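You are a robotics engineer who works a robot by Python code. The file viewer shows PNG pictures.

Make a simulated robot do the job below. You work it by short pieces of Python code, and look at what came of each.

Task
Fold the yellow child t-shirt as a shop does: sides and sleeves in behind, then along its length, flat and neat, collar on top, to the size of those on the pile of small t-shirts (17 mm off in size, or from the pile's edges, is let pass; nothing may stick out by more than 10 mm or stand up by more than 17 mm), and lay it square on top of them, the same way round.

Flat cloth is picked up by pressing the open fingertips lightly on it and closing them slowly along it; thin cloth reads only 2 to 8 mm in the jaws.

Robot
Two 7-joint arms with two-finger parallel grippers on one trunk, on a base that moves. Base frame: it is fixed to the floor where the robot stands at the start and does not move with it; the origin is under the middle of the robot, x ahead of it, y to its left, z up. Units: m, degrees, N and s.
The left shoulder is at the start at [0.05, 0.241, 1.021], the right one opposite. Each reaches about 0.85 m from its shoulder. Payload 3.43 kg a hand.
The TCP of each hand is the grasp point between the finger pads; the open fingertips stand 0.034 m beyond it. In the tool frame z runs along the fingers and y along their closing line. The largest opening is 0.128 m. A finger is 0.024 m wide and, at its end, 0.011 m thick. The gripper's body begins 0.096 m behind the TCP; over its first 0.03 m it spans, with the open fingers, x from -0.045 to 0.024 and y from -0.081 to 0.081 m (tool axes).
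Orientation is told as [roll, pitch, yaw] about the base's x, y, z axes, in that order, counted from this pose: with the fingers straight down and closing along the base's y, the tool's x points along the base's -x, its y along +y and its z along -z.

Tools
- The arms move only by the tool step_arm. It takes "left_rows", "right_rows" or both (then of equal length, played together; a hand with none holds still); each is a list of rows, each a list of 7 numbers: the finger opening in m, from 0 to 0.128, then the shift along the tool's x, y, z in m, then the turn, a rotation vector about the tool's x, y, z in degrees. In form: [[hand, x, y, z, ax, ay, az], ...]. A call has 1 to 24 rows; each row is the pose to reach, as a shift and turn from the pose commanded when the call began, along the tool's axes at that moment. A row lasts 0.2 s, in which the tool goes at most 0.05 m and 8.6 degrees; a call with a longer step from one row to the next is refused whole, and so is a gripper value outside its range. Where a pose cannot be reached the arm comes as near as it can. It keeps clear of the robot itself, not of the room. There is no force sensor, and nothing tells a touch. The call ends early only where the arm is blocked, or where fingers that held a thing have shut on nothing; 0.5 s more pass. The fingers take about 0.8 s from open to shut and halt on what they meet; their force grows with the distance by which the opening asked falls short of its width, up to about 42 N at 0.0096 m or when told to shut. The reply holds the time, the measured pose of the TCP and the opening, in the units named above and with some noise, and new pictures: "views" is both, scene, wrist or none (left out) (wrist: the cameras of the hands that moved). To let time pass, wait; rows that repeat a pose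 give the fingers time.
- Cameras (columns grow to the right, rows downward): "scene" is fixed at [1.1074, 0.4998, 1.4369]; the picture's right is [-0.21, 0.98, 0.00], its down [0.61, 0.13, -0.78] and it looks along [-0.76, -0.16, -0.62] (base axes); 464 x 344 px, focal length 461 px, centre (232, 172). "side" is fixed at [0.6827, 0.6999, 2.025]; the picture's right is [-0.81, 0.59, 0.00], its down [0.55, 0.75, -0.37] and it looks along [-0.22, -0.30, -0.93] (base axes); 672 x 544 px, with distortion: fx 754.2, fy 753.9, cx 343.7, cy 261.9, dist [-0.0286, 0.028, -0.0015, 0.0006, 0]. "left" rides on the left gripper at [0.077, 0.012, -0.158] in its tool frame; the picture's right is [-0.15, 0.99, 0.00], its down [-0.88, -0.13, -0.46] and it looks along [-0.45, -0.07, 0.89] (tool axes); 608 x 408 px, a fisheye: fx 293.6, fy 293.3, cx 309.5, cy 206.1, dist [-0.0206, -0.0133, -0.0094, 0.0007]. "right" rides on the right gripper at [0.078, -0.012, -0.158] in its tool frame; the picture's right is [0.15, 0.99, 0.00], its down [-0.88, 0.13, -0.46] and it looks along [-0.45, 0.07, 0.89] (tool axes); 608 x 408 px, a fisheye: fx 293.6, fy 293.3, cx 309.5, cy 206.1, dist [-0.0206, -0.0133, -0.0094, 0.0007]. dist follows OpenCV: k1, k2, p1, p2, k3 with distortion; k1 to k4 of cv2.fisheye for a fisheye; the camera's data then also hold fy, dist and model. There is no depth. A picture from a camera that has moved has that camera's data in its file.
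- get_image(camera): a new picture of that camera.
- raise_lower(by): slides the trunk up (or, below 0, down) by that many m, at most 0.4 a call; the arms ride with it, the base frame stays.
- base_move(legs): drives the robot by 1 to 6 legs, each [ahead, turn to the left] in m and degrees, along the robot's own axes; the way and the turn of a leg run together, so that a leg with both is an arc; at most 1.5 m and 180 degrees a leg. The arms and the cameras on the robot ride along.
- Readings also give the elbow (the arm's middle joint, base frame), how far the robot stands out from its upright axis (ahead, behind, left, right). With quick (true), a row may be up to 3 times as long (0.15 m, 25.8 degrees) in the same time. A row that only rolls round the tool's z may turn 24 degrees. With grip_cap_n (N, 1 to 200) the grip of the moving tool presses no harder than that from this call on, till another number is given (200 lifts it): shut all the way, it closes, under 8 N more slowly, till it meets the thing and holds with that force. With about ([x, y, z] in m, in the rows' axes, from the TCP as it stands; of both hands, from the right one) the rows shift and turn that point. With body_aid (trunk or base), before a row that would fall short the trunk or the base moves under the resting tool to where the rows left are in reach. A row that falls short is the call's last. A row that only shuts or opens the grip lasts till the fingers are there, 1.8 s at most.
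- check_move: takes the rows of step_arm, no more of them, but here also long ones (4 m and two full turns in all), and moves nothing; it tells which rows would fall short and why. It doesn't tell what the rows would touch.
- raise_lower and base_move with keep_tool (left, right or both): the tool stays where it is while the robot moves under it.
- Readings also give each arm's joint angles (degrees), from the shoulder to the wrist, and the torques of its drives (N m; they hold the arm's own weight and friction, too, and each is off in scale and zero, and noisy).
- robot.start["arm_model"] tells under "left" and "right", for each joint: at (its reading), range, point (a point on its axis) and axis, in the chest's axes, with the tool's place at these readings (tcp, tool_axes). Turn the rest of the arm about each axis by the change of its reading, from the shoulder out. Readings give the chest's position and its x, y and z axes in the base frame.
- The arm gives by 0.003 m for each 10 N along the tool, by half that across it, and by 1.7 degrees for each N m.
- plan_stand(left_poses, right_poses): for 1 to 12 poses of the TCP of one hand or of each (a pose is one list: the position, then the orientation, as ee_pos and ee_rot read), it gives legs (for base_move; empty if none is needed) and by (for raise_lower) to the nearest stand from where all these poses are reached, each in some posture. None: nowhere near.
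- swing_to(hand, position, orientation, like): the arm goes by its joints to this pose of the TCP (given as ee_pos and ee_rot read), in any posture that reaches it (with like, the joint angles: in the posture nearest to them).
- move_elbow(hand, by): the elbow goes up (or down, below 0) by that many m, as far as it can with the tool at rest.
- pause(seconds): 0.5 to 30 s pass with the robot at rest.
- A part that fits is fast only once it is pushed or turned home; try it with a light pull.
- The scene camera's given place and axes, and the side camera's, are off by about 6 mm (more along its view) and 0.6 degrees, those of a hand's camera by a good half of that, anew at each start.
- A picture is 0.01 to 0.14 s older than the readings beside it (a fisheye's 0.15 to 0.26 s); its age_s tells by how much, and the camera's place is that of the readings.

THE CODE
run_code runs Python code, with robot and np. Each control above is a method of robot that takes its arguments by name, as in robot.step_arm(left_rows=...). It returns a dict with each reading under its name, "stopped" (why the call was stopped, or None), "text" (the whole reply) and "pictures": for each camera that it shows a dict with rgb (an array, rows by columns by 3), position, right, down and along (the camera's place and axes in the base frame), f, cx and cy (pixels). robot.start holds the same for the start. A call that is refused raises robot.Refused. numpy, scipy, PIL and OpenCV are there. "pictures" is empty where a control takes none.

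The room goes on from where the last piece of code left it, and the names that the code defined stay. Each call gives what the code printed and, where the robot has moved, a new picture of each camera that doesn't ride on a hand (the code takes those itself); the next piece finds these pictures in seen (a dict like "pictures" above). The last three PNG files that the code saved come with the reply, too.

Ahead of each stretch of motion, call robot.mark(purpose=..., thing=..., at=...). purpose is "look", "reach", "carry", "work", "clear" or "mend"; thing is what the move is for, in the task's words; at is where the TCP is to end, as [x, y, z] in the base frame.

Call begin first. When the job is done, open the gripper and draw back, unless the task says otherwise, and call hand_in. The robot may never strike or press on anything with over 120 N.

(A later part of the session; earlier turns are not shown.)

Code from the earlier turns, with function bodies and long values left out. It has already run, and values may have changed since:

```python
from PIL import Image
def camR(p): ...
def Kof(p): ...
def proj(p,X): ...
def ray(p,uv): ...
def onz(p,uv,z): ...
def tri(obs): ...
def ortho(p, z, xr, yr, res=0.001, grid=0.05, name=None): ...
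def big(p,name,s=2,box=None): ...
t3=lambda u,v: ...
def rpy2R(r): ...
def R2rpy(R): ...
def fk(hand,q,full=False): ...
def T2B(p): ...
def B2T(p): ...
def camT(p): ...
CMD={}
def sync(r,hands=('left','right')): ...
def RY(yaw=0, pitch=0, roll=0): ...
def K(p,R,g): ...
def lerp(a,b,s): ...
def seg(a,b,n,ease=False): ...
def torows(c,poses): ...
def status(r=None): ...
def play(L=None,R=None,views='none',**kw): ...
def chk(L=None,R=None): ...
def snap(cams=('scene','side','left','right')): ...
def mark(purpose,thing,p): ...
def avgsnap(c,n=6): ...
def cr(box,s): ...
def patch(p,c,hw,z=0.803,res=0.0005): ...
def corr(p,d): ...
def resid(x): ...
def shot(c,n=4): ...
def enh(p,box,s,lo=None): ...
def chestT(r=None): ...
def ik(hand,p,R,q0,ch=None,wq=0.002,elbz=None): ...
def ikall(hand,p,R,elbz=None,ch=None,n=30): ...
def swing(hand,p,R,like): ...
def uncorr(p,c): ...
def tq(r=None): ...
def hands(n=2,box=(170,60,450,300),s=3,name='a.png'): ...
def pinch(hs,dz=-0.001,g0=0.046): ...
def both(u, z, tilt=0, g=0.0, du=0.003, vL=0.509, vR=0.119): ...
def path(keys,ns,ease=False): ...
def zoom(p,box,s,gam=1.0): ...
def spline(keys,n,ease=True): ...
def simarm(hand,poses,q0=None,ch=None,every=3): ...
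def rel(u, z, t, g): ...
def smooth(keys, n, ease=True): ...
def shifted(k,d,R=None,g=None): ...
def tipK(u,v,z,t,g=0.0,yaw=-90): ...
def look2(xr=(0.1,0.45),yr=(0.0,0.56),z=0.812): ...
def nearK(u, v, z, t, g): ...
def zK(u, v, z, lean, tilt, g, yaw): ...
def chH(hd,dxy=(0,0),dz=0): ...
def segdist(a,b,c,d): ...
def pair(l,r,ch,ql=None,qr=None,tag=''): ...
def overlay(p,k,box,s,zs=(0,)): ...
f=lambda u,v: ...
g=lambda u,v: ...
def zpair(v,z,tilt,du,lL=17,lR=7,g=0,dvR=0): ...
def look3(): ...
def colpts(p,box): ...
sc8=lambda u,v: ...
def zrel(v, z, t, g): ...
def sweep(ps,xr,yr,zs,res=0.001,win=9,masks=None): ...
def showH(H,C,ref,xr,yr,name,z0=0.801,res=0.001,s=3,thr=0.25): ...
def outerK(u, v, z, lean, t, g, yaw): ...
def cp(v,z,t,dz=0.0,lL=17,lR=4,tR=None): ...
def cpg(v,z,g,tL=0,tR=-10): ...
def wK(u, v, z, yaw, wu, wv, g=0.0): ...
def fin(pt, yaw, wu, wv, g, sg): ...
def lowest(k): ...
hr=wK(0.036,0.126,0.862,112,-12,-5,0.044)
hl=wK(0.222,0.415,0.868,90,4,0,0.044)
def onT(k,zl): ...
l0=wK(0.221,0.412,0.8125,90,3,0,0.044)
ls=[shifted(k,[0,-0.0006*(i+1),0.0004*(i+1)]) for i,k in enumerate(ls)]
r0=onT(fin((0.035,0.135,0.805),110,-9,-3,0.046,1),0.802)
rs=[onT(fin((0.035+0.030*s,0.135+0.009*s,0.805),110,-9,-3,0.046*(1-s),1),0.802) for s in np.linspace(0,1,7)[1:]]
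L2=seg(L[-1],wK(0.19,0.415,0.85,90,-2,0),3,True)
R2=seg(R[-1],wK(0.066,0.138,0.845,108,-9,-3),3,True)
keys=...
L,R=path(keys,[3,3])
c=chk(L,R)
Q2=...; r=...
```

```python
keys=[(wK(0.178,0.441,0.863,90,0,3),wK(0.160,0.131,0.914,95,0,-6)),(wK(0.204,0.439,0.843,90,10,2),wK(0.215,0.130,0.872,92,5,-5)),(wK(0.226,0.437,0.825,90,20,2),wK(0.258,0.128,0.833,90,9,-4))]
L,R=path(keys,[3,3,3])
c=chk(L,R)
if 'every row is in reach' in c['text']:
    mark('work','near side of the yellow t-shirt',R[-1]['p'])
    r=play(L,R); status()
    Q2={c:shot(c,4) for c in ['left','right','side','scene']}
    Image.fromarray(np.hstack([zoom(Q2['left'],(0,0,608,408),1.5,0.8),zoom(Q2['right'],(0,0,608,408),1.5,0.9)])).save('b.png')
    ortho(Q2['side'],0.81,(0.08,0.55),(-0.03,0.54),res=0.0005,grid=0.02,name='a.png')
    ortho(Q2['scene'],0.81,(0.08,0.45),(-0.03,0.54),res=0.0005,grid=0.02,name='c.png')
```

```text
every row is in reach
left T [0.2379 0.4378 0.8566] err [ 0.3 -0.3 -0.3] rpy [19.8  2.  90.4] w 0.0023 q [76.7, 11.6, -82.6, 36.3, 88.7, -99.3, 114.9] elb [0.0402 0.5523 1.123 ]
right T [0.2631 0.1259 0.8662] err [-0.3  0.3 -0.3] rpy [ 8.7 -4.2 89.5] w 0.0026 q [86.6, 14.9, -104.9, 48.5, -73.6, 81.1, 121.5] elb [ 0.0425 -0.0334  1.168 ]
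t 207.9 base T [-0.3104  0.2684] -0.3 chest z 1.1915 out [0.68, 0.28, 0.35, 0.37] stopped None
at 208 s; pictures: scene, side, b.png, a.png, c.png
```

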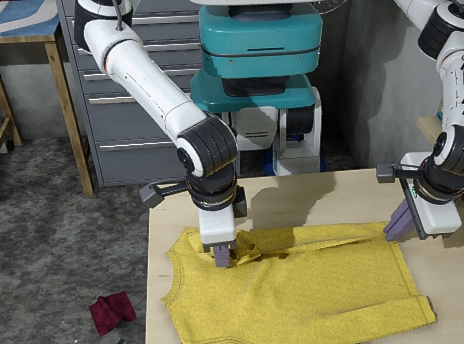

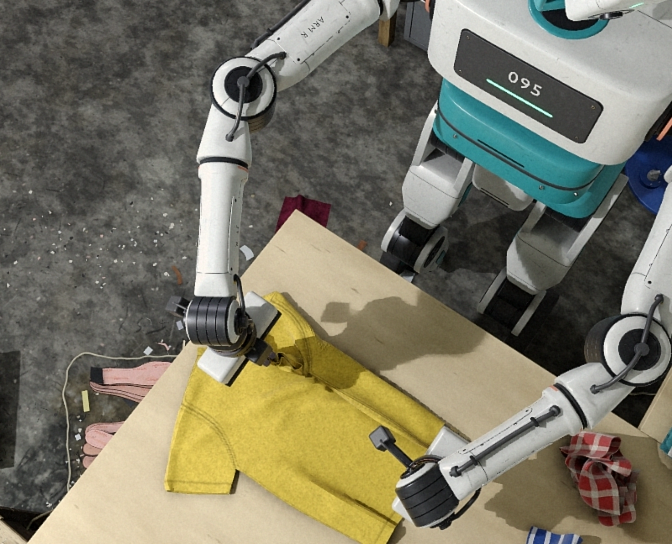

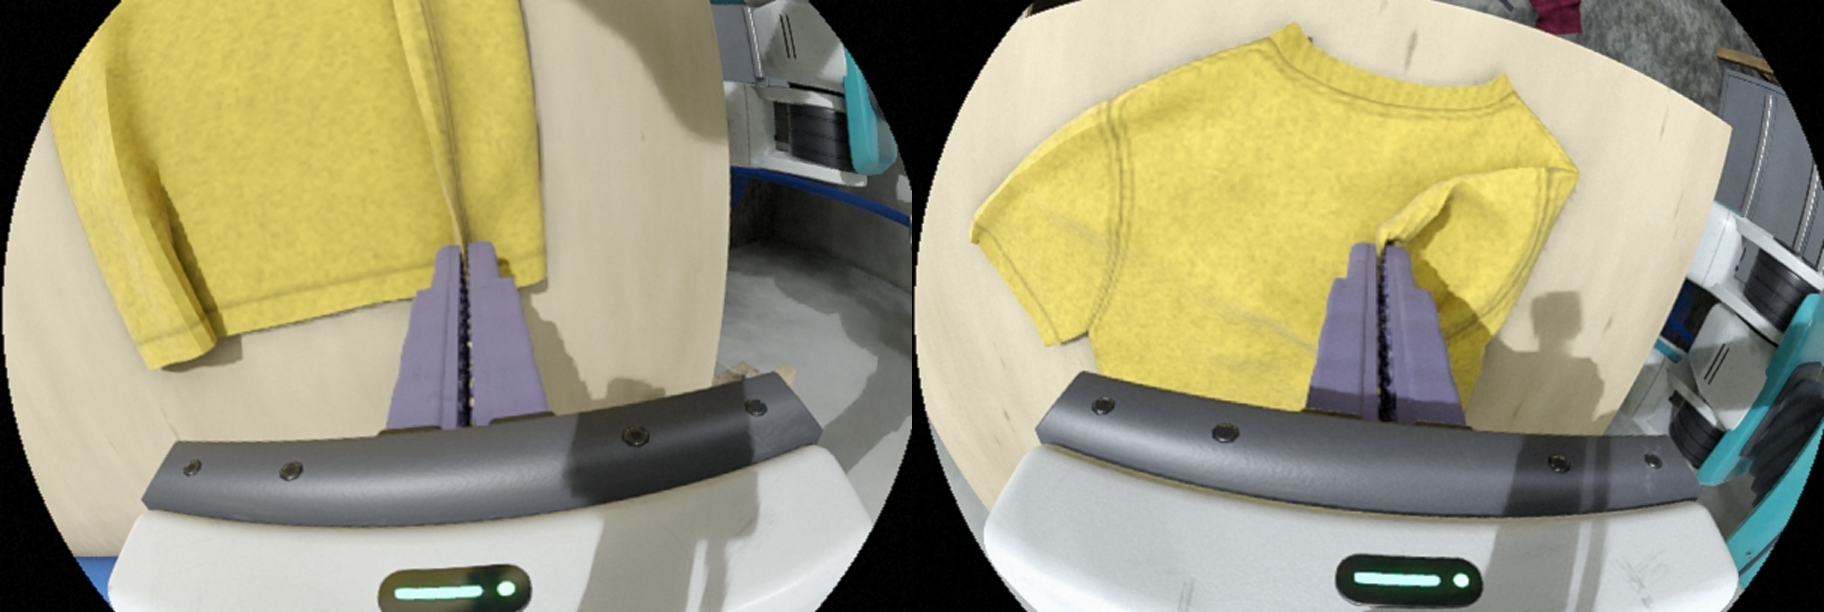

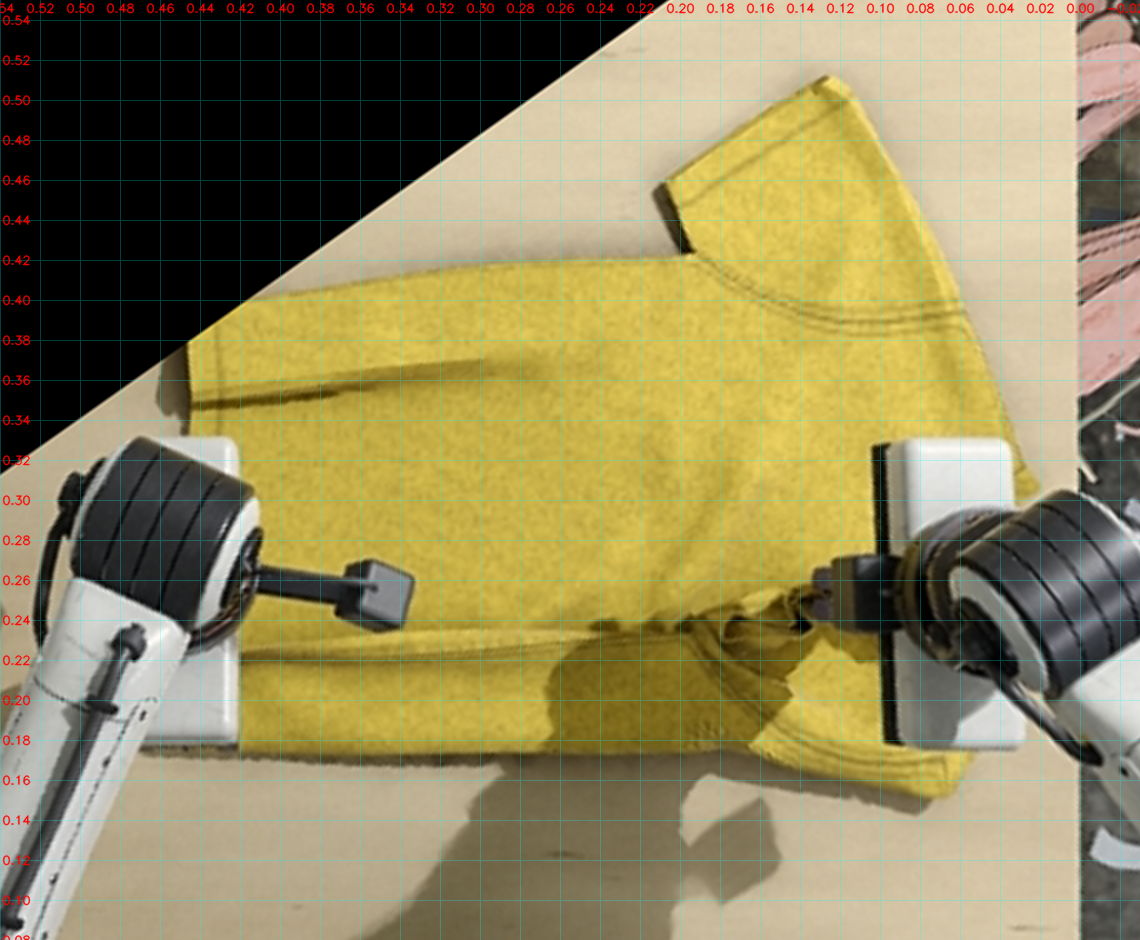

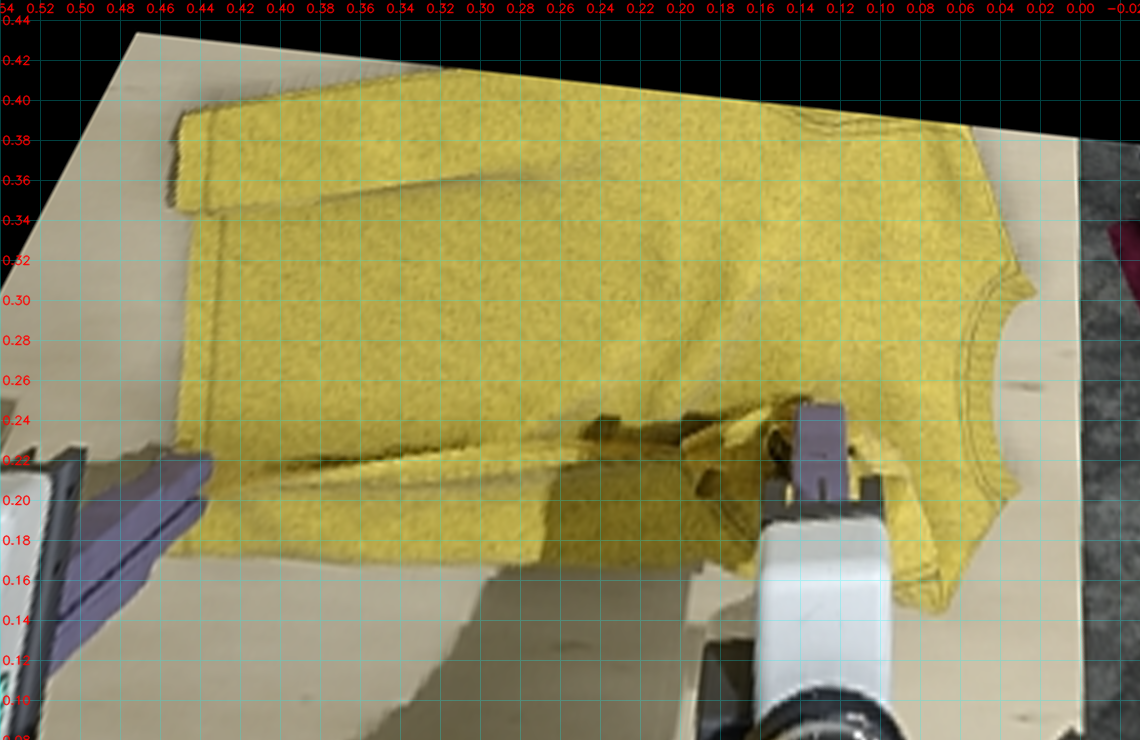

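```python
keys=[(wK(0.243,0.437,0.820,90,20,2),wK(0.281,0.138,0.826,86,6,-2)),
      (wK(0.243,0.437,0.8215,90,16,2,0.022),wK(0.286,0.139,0.826,86,4,-2,0.03)),
      (wK(0.275,0.437,0.822,90,6,2,0.026),wK(0.292,0.139,0.845,86,0,-2,0.04)),
      (wK(0.29,0.43,0.88,90,0,2,0.04),wK(0.295,0.13,0.885,88,-2,-2,0.04))]
L,R=path(keys,[3,2,3,3]); print([round(lowest(k),4) for k in L])
c=chk(L,R)
if 'every row is in reach' in c['text']:
    mark('work','near side of the yellow t-shirt',keys[0][1]['p'])
    r=play(L,R); status()
    Q2={c:shot(c,4) for c in ['left','right','side','scene']}
    Image.fromarray(np.hstack([zoom(Q2['left'],(160,30,460,290),3,0.8),zoom(Q2['right'],(160,30,460,290),3,0.9)])).save('b.png')
    ortho(Q2['side'],0.81,(0.08,0.55),(-0.03,0.54),res=0.0005,grid=0.02,name='a.png')
    big(Q2['scene'],'c.png',4,(140,150,464,344))
```

```text
[np.float64(0.8192), np.float64(0.8175), np.float64(0.8158), np.float64(0.8152), np.float64(0.815), np.float64(0.8162), np.float64(0.8175), np.float64(0.8191), np.float64(0.839), np.float64(0.8592), np.float64(0.8796)]
every row is in reach
left T [0.2905 0.4313 0.9131] err [ 0.5  0.1 -0.9] rpy [ 0.   1.8 90. ] w 0.0403 q [82.2, 20.2, -82.7, 56.4, 82.7, -88.7, 125.8] elb [0.0357 0.5981 1.153 ]
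right T [0.2939 0.1297 0.9192] err [0.1 0.9 0.2] rpy [-1.9 -1.8 87.9] w 0.0396 q [93.6, 17.0, -105.8, 56.7, -78.6, 77.0, 130.2] elb [ 0.0409 -0.0445  1.205 ]
t 210.6 base T [-0.3104  0.2684] -0.3 chest z 1.1915 out [0.67, 0.28, 0.4, 0.38] stopped None
at 211 s; pictures: scene, side, b.png, a.png, c.png
```

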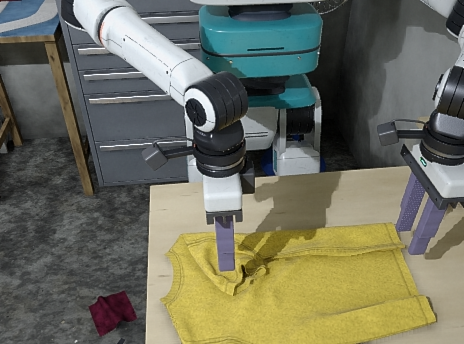

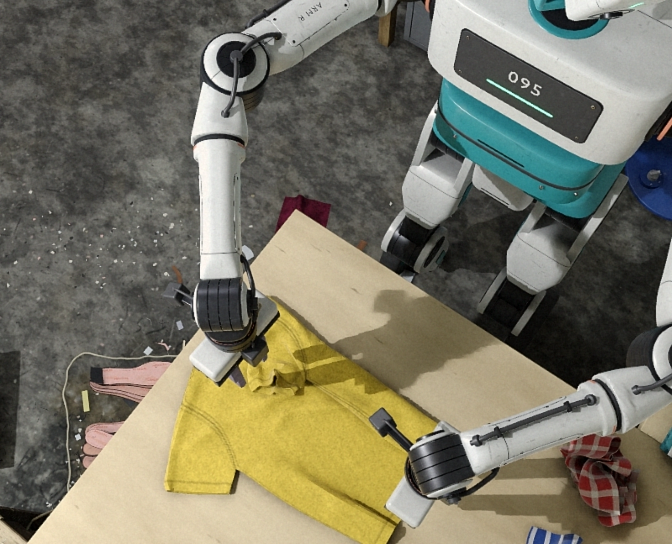

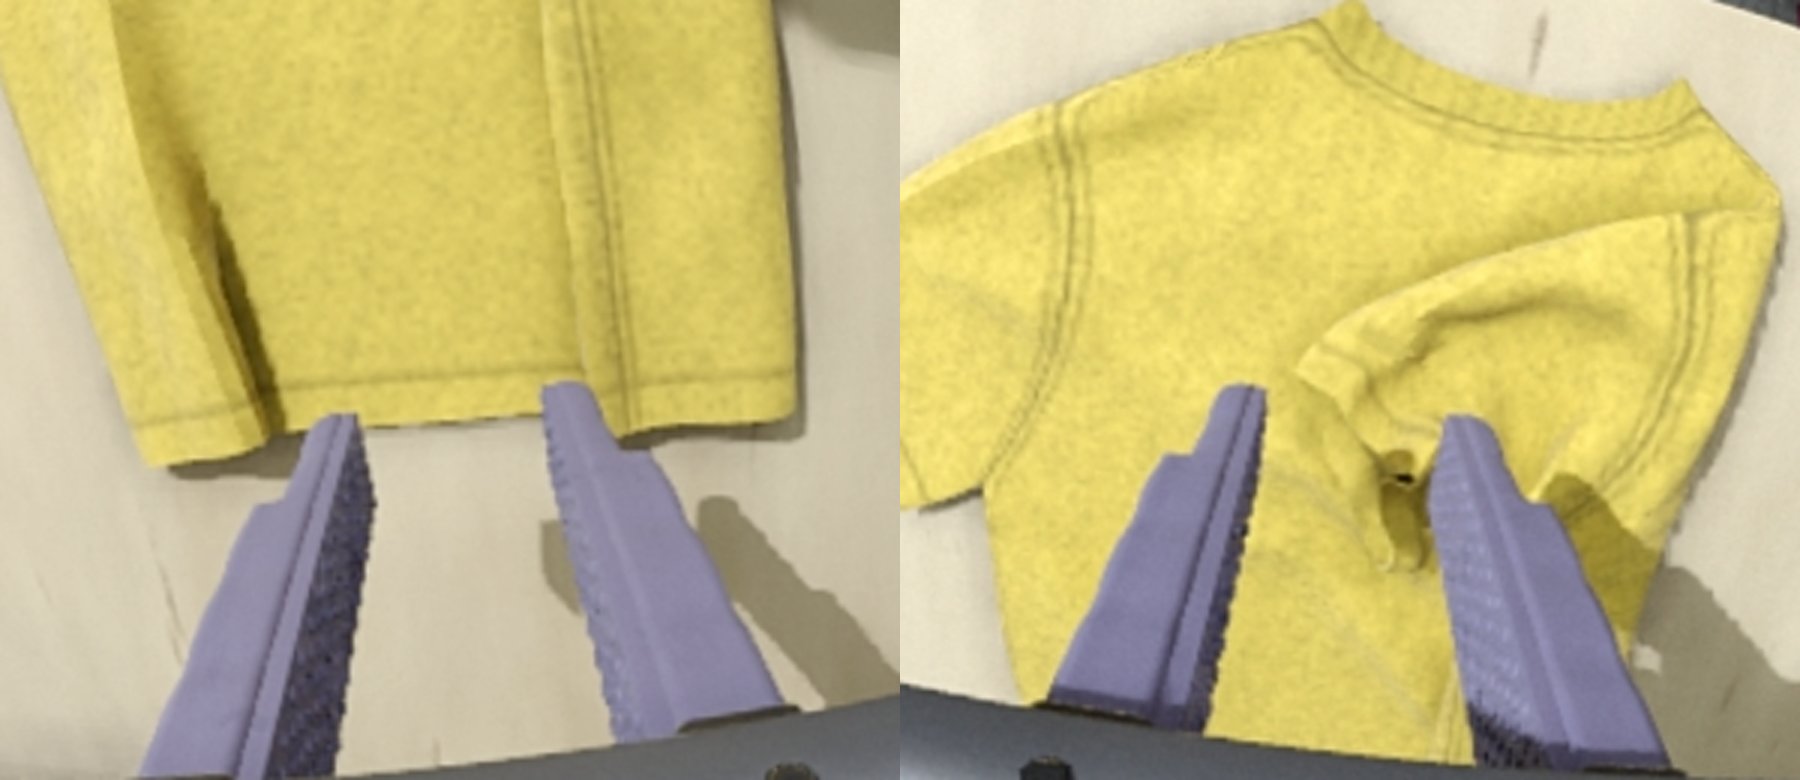

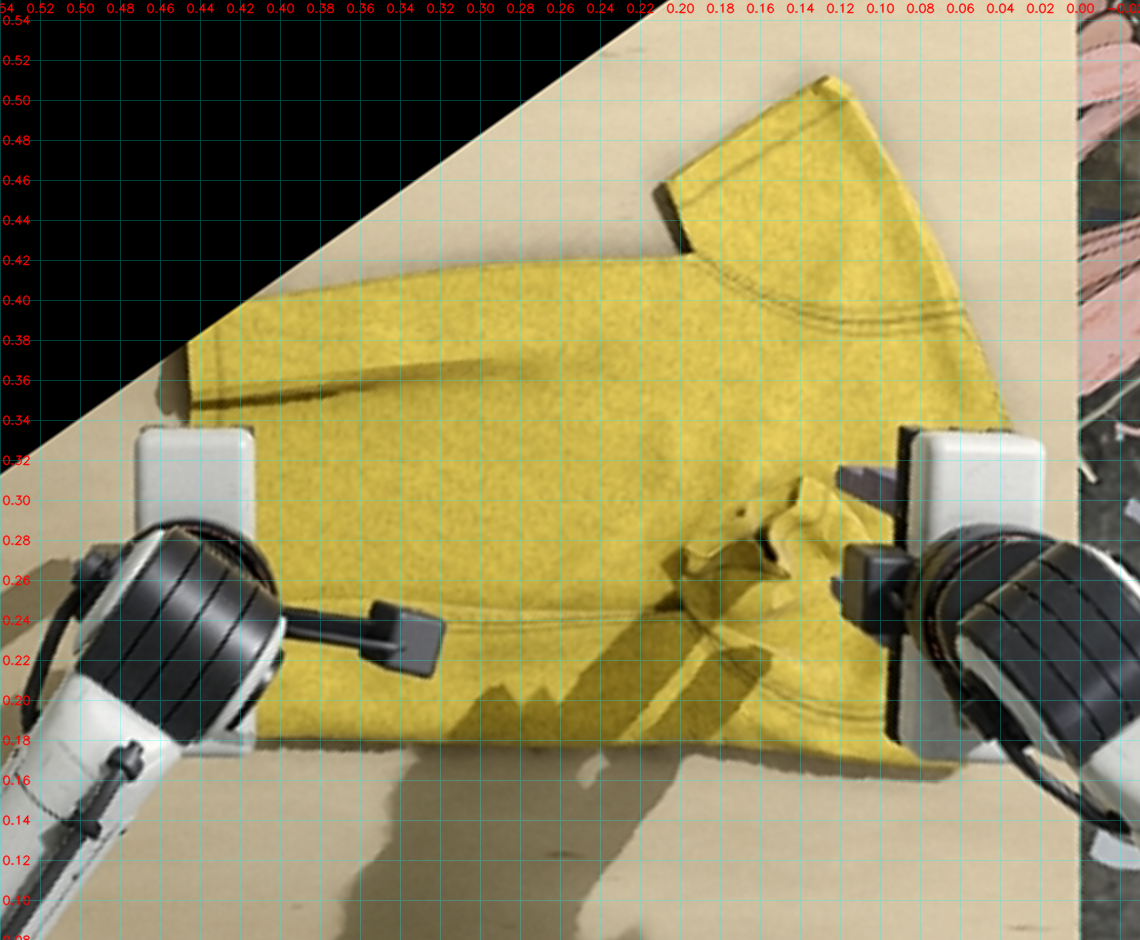

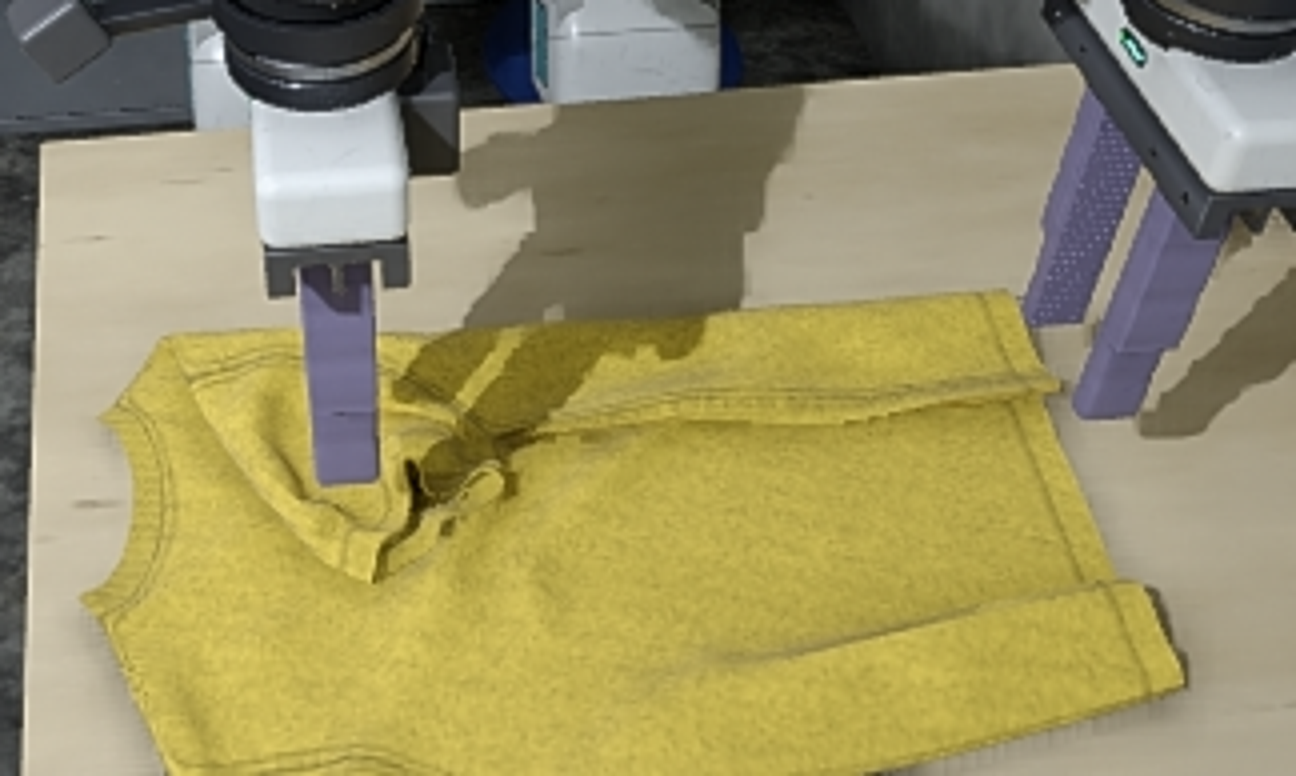

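```python
Q2={c:shot(c,10) for c in ['left','right','side','scene']}
xr=(0.15,0.35); yr=(0.04,0.25)
H,C=sweep([Q2['left'],Q2['right'],Q2['side'],Q2['scene']],xr,yr,np.arange(0.798,0.85,0.001),win=8)
showH(H,C,Q2['scene'],xr,yr,'c.png',thr=0.15,s=4)
Image.fromarray(np.hstack([zoom(Q2['right'],(270,80,460,240),5,1.6),zoom(Q2['side'],(225,330,330,410),10,1.3)[:800,:1000]])).save('b.png')
Image.fromarray(np.hstack([zoom(Q2['scene'],(180,225,280,305),10,1.3),zoom(Q2['left'],(230,0,330,80),10,1.5)[:,:900]])).save('a.png')
```

```text
at 211 s; pictures: c.png, b.png, a.png
```

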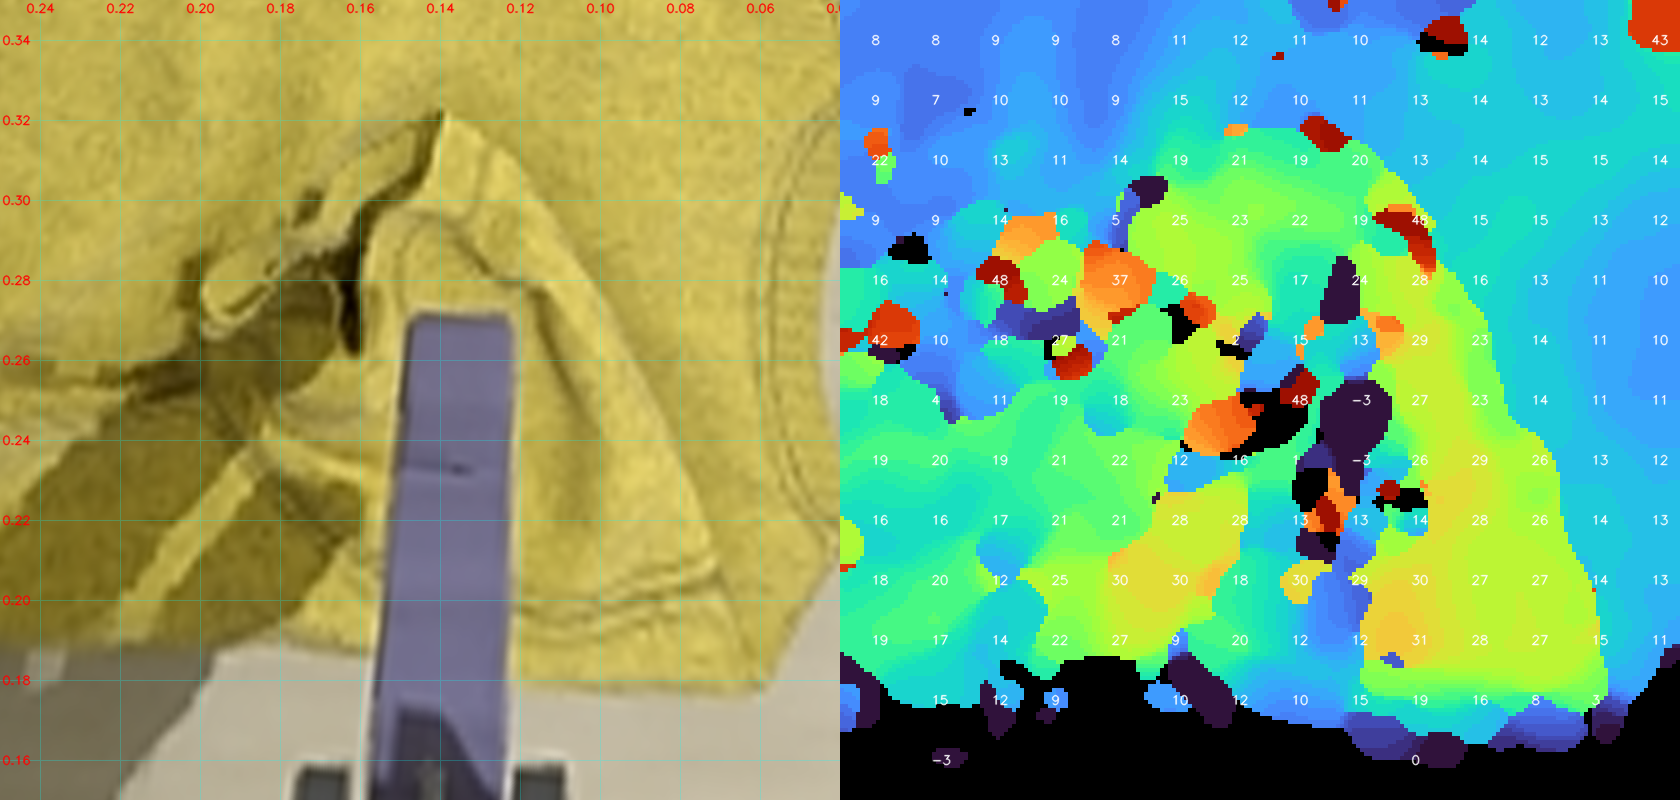

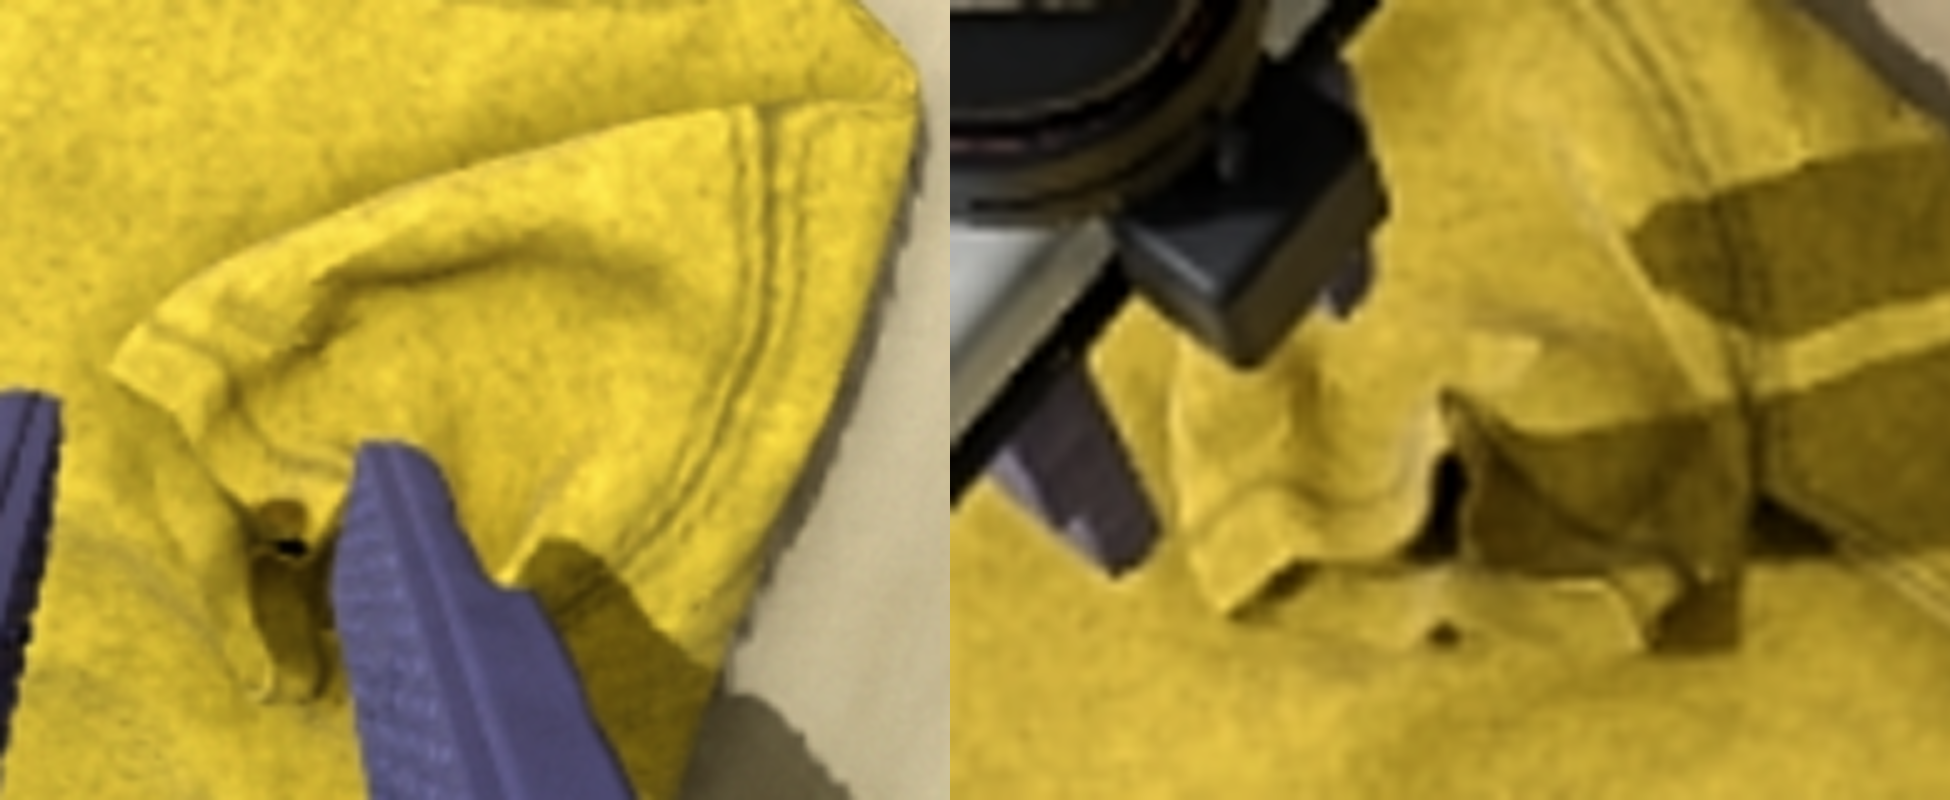

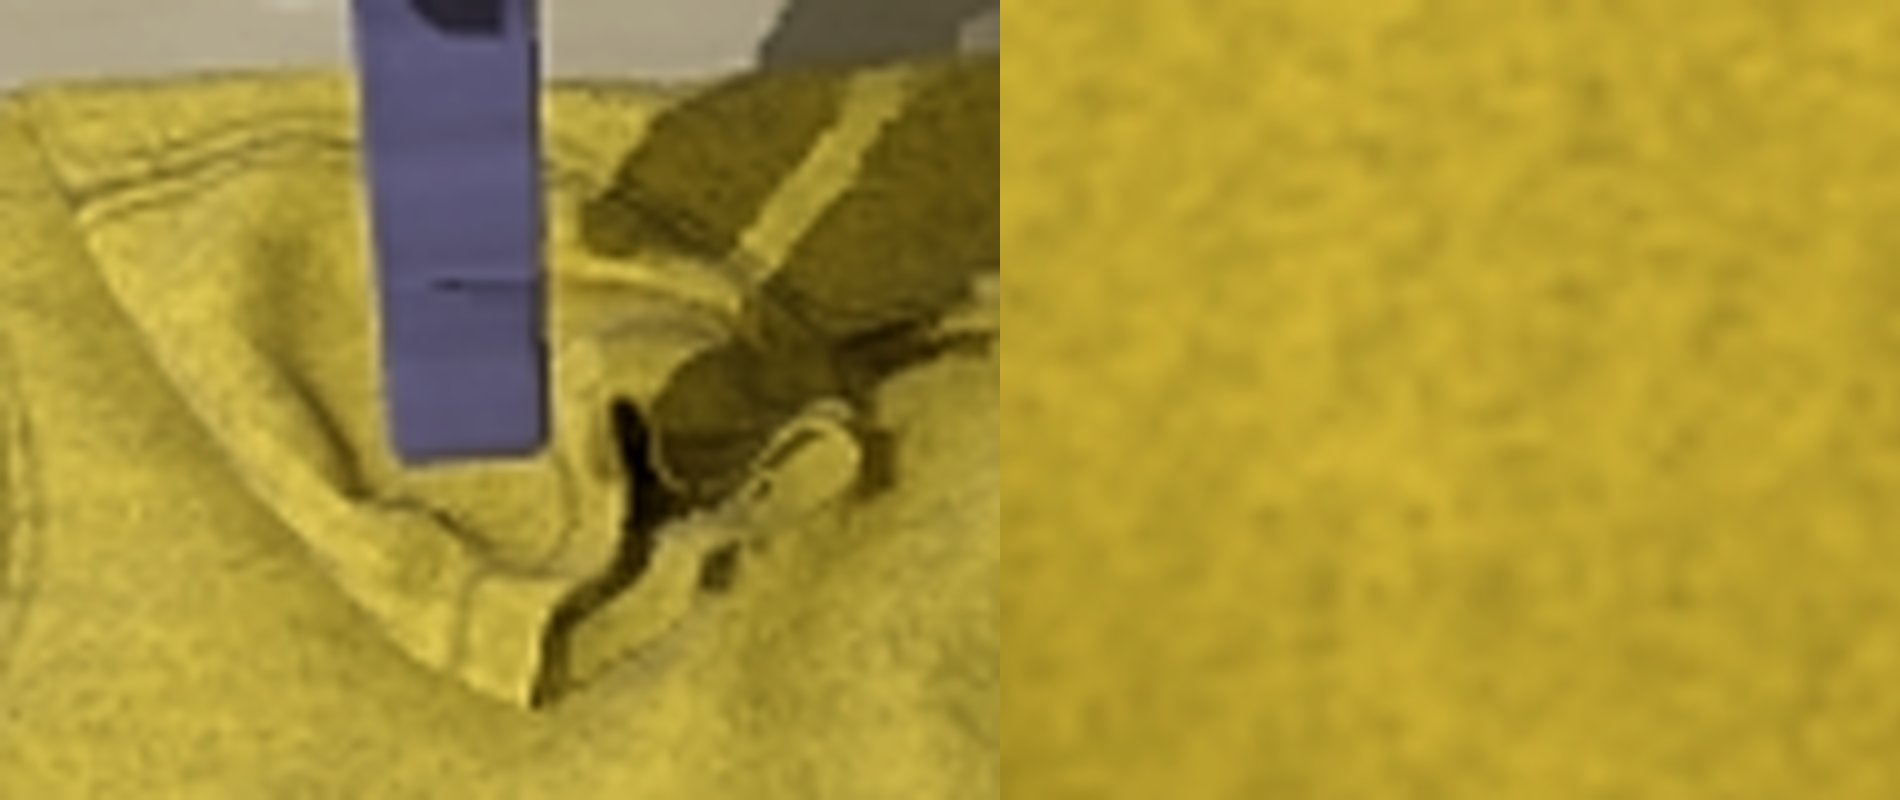

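```python
g=0.012
keys=[wK(0.258,0.182,0.848,112,2,0,g),wK(0.262,0.174,0.824,118,3,2,g),wK(0.275,0.155,0.8165,120,3,2,g),wK(0.306,0.108,0.8165,120,3,0,g),wK(0.316,0.092,0.835,115,0,-2,0.02),wK(0.33,0.075,0.89,100,-6,-6,0.04)]
R=[];a=CMD['right']
for k,n in zip(keys,[4,2,2,5,2,3]): R+=seg(a,k,n); a=k
c=chk(None,R)
if 'every row is in reach' in c['text']:
    mark('work','near sleeve of the yellow t-shirt: smooth the cuff',keys[3]['p'])
    r=play(None,R); status()
    Q2={c:shot(c,8) for c in ['left','right','side','scene']}
    H,C=sweep([Q2['left'],Q2['right'],Q2['side'],Q2['scene']],xr,yr,np.arange(0.798,0.85,0.001),win=8)
    showH(H,C,Q2['side'],xr,yr,'c.png',thr=0.15,s=4)
    Image.fromarray(np.hstack([zoom(Q2['right'],(280,110,480,290),4,1.5),zoom(Q2['scene'],(160,220,290,310),8,1.3)])).save('b.png')
```

```text
every row is in reach
left T [0.2909 0.4309 0.9132] err [ 0.9 -0.3 -0.8] rpy [ 0.   1.8 89.9] w 0.0403 q [82.2, 20.0, -82.6, 56.1, 82.8, -88.7, 125.6] elb [0.0353 0.5972 1.153 ]
right T [0.3261 0.0713 0.9239] err [-0.4 -0.1  0.3] rpy [ -7.1  -5.1 100.3] w 0.0396 q [92.0, 23.8, -102.5, 53.4, -78.8, 73.4, 108.2] elb [ 0.0309 -0.0801  1.197 ]
t 214.8 base T [-0.3103  0.2684] -0.3 chest z 1.1915 out [0.69, 0.28, 0.4, 0.42] stopped None
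at 215 s; pictures: scene, side, c.png, b.png
```

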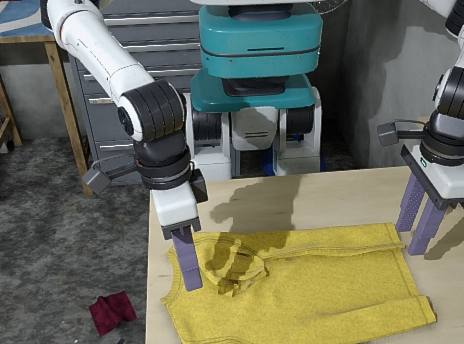

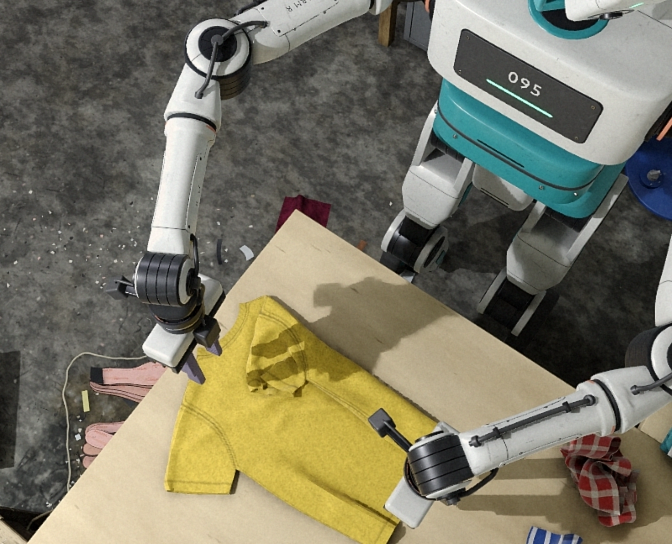

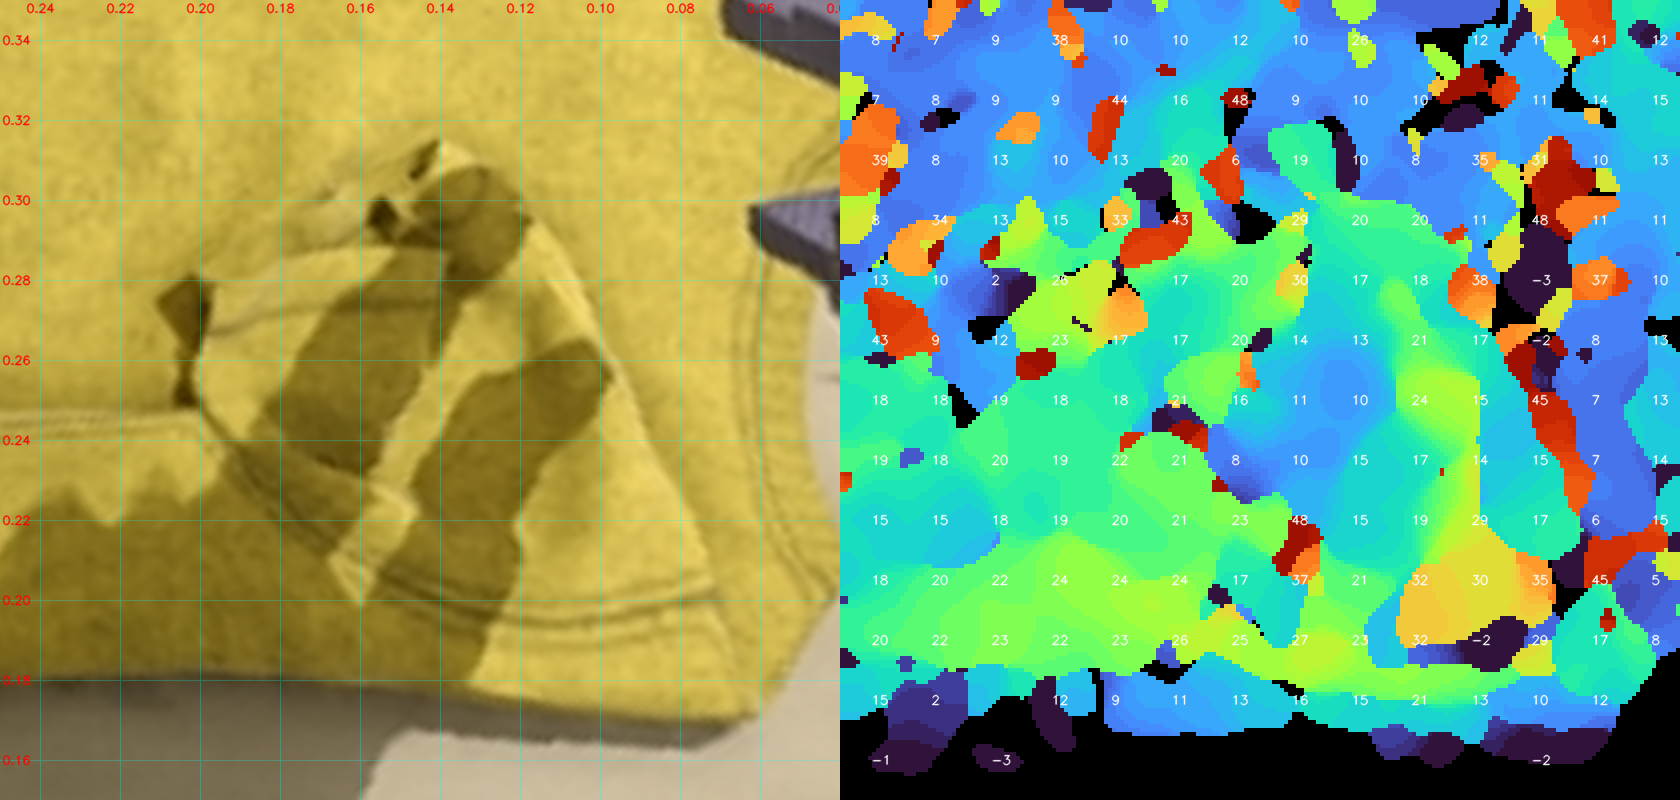

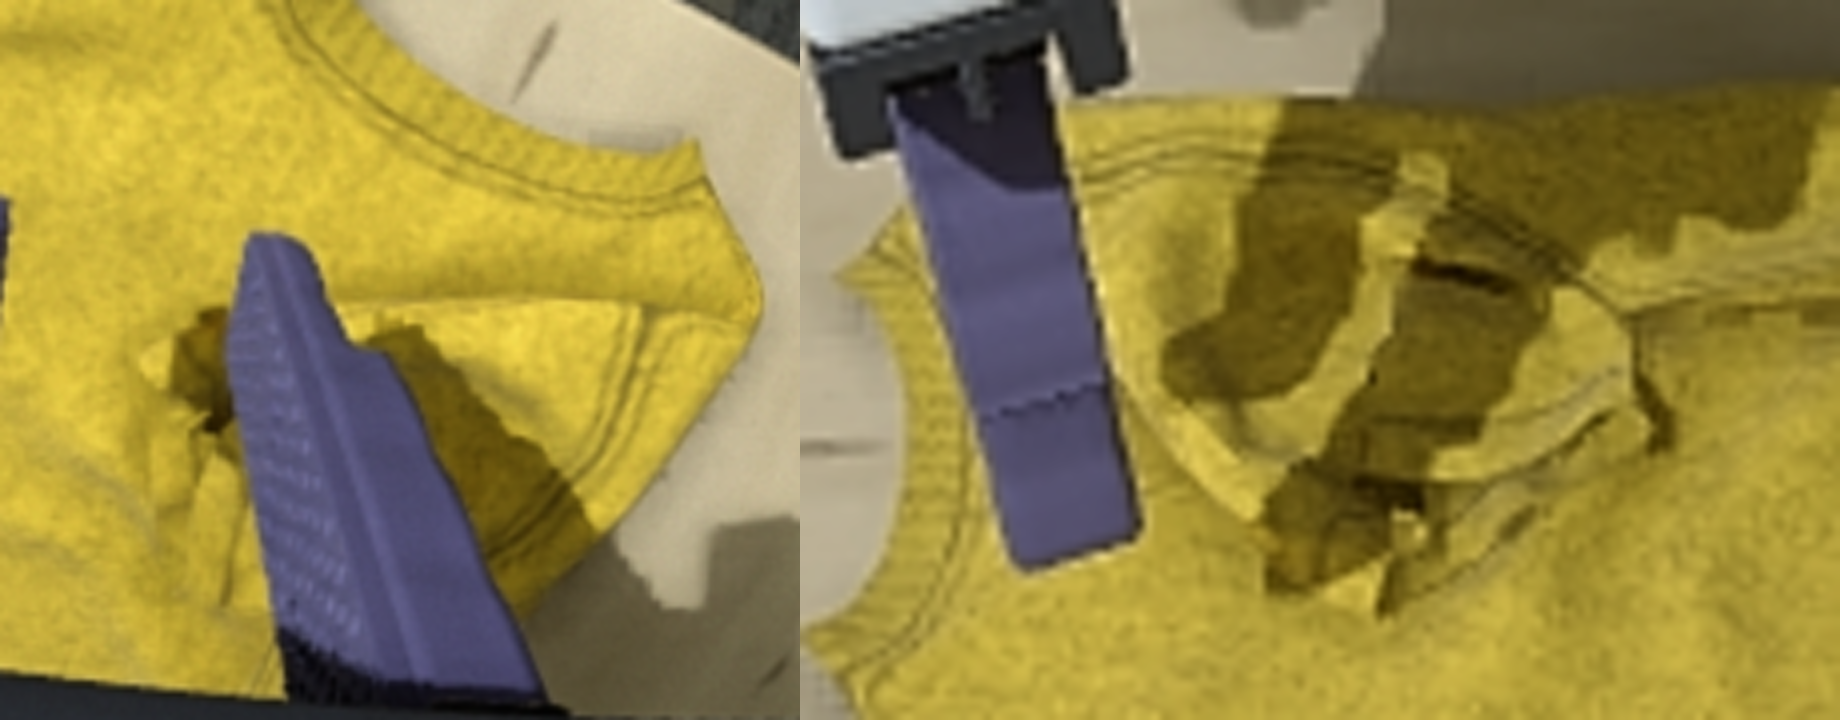

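```python
mark('reach','far sleeve and far hem corner of the yellow t-shirt',[0.497,0.125,0.90])
r=robot.base_move(legs=[[0.124,9]]); sync(r); status()
hr=wK(0.497,0.122,0.866,85,-4,-4,0.04); hl=wK(0.388,0.425,0.868,90,0,2,0.044)
L=seg(CMD['left'],hl,5,True); R=seg(CMD['right'],hr,5,True)
c=chk(L,R)
if 'every row is in reach' in c['text']:
    r=play(L,R); status()
    Q1={c:shot(c,8) for c in ['left','right','side','scene']}
    Image.fromarray(np.hstack([zoom(Q1['left'],(160,30,460,290),3,1.0),zoom(Q1['right'],(240,30,540,290),3,1.2)])).save('b.png')
    a=ortho(Q1['left'],0.818,(0.31,0.45),(0.31,0.47),res=0.0002,grid=0.01); b=ortho(Q1['right'],0.812,(0.41,0.55),(0.06,0.22),res=0.0002,grid=0.01); n=min(len(a),len(b))
    Image.fromarray(np.hstack([a[:n],b[:n]])).save('a.png')
    xr=(0.15,0.54); yr=(0.0,0.30)
    H,C=sweep([Q1['right'],Q1['side'],Q1['scene'],Q2['side'],Q2['right']],xr,yr,np.arange(0.798,0.85,0.001),win=9)
    showH(H,C,Q1['scene'],xr,yr,'c.png',thr=0.15,s=3)
```

```text
left T [0.3785 0.5316 0.9135] err [0. 0. 0.] rpy [ 0.   1.8 98.9] w 0.0403 q [82.2, 20.0, -82.6, 56.2, 82.7, -88.8, 125.7] elb [0.1008 0.6563 1.154 ]
right T [0.4699 0.1827 0.923 ] err [0. 0. 0.] rpy [ -7.   -5.  109.4] w 0.0396 q [91.9, 23.6, -102.5, 53.1, -78.8, 73.5, 107.9] elb [ 0.2017 -0.0123  1.197 ]
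t 216.3 base T [-0.1896  0.2763] 9.0 chest z 1.1915 out [0.7, 0.28, 0.4, 0.41] stopped None
every row is in reach
left T [0.3869 0.4262 0.9023] err [-1.1 -0.   0.3] rpy [-0.2  2.2 90.2] w 0.0432 q [81.0, 5.7, -81.9, 48.2, 80.3, -88.0, 123.2] elb [0.1241 0.5819 1.146 ]
right T [0.4947 0.1193 0.8998] err [ 0.  -0.3 -0. ] rpy [-3.8 -4.5 85.2] w 0.0396 q [89.0, 23.0, -103.6, 40.7, -77.9, 74.7, 120.4] elb [ 0.2027 -0.0095  1.182 ]
t 218.4 base T [-0.1891  0.2762] 9.0 chest z 1.1915 out [0.71, 0.28, 0.32, 0.41] stopped None
at 218 s; pictures: scene, side, b.png, a.png, c.png
```

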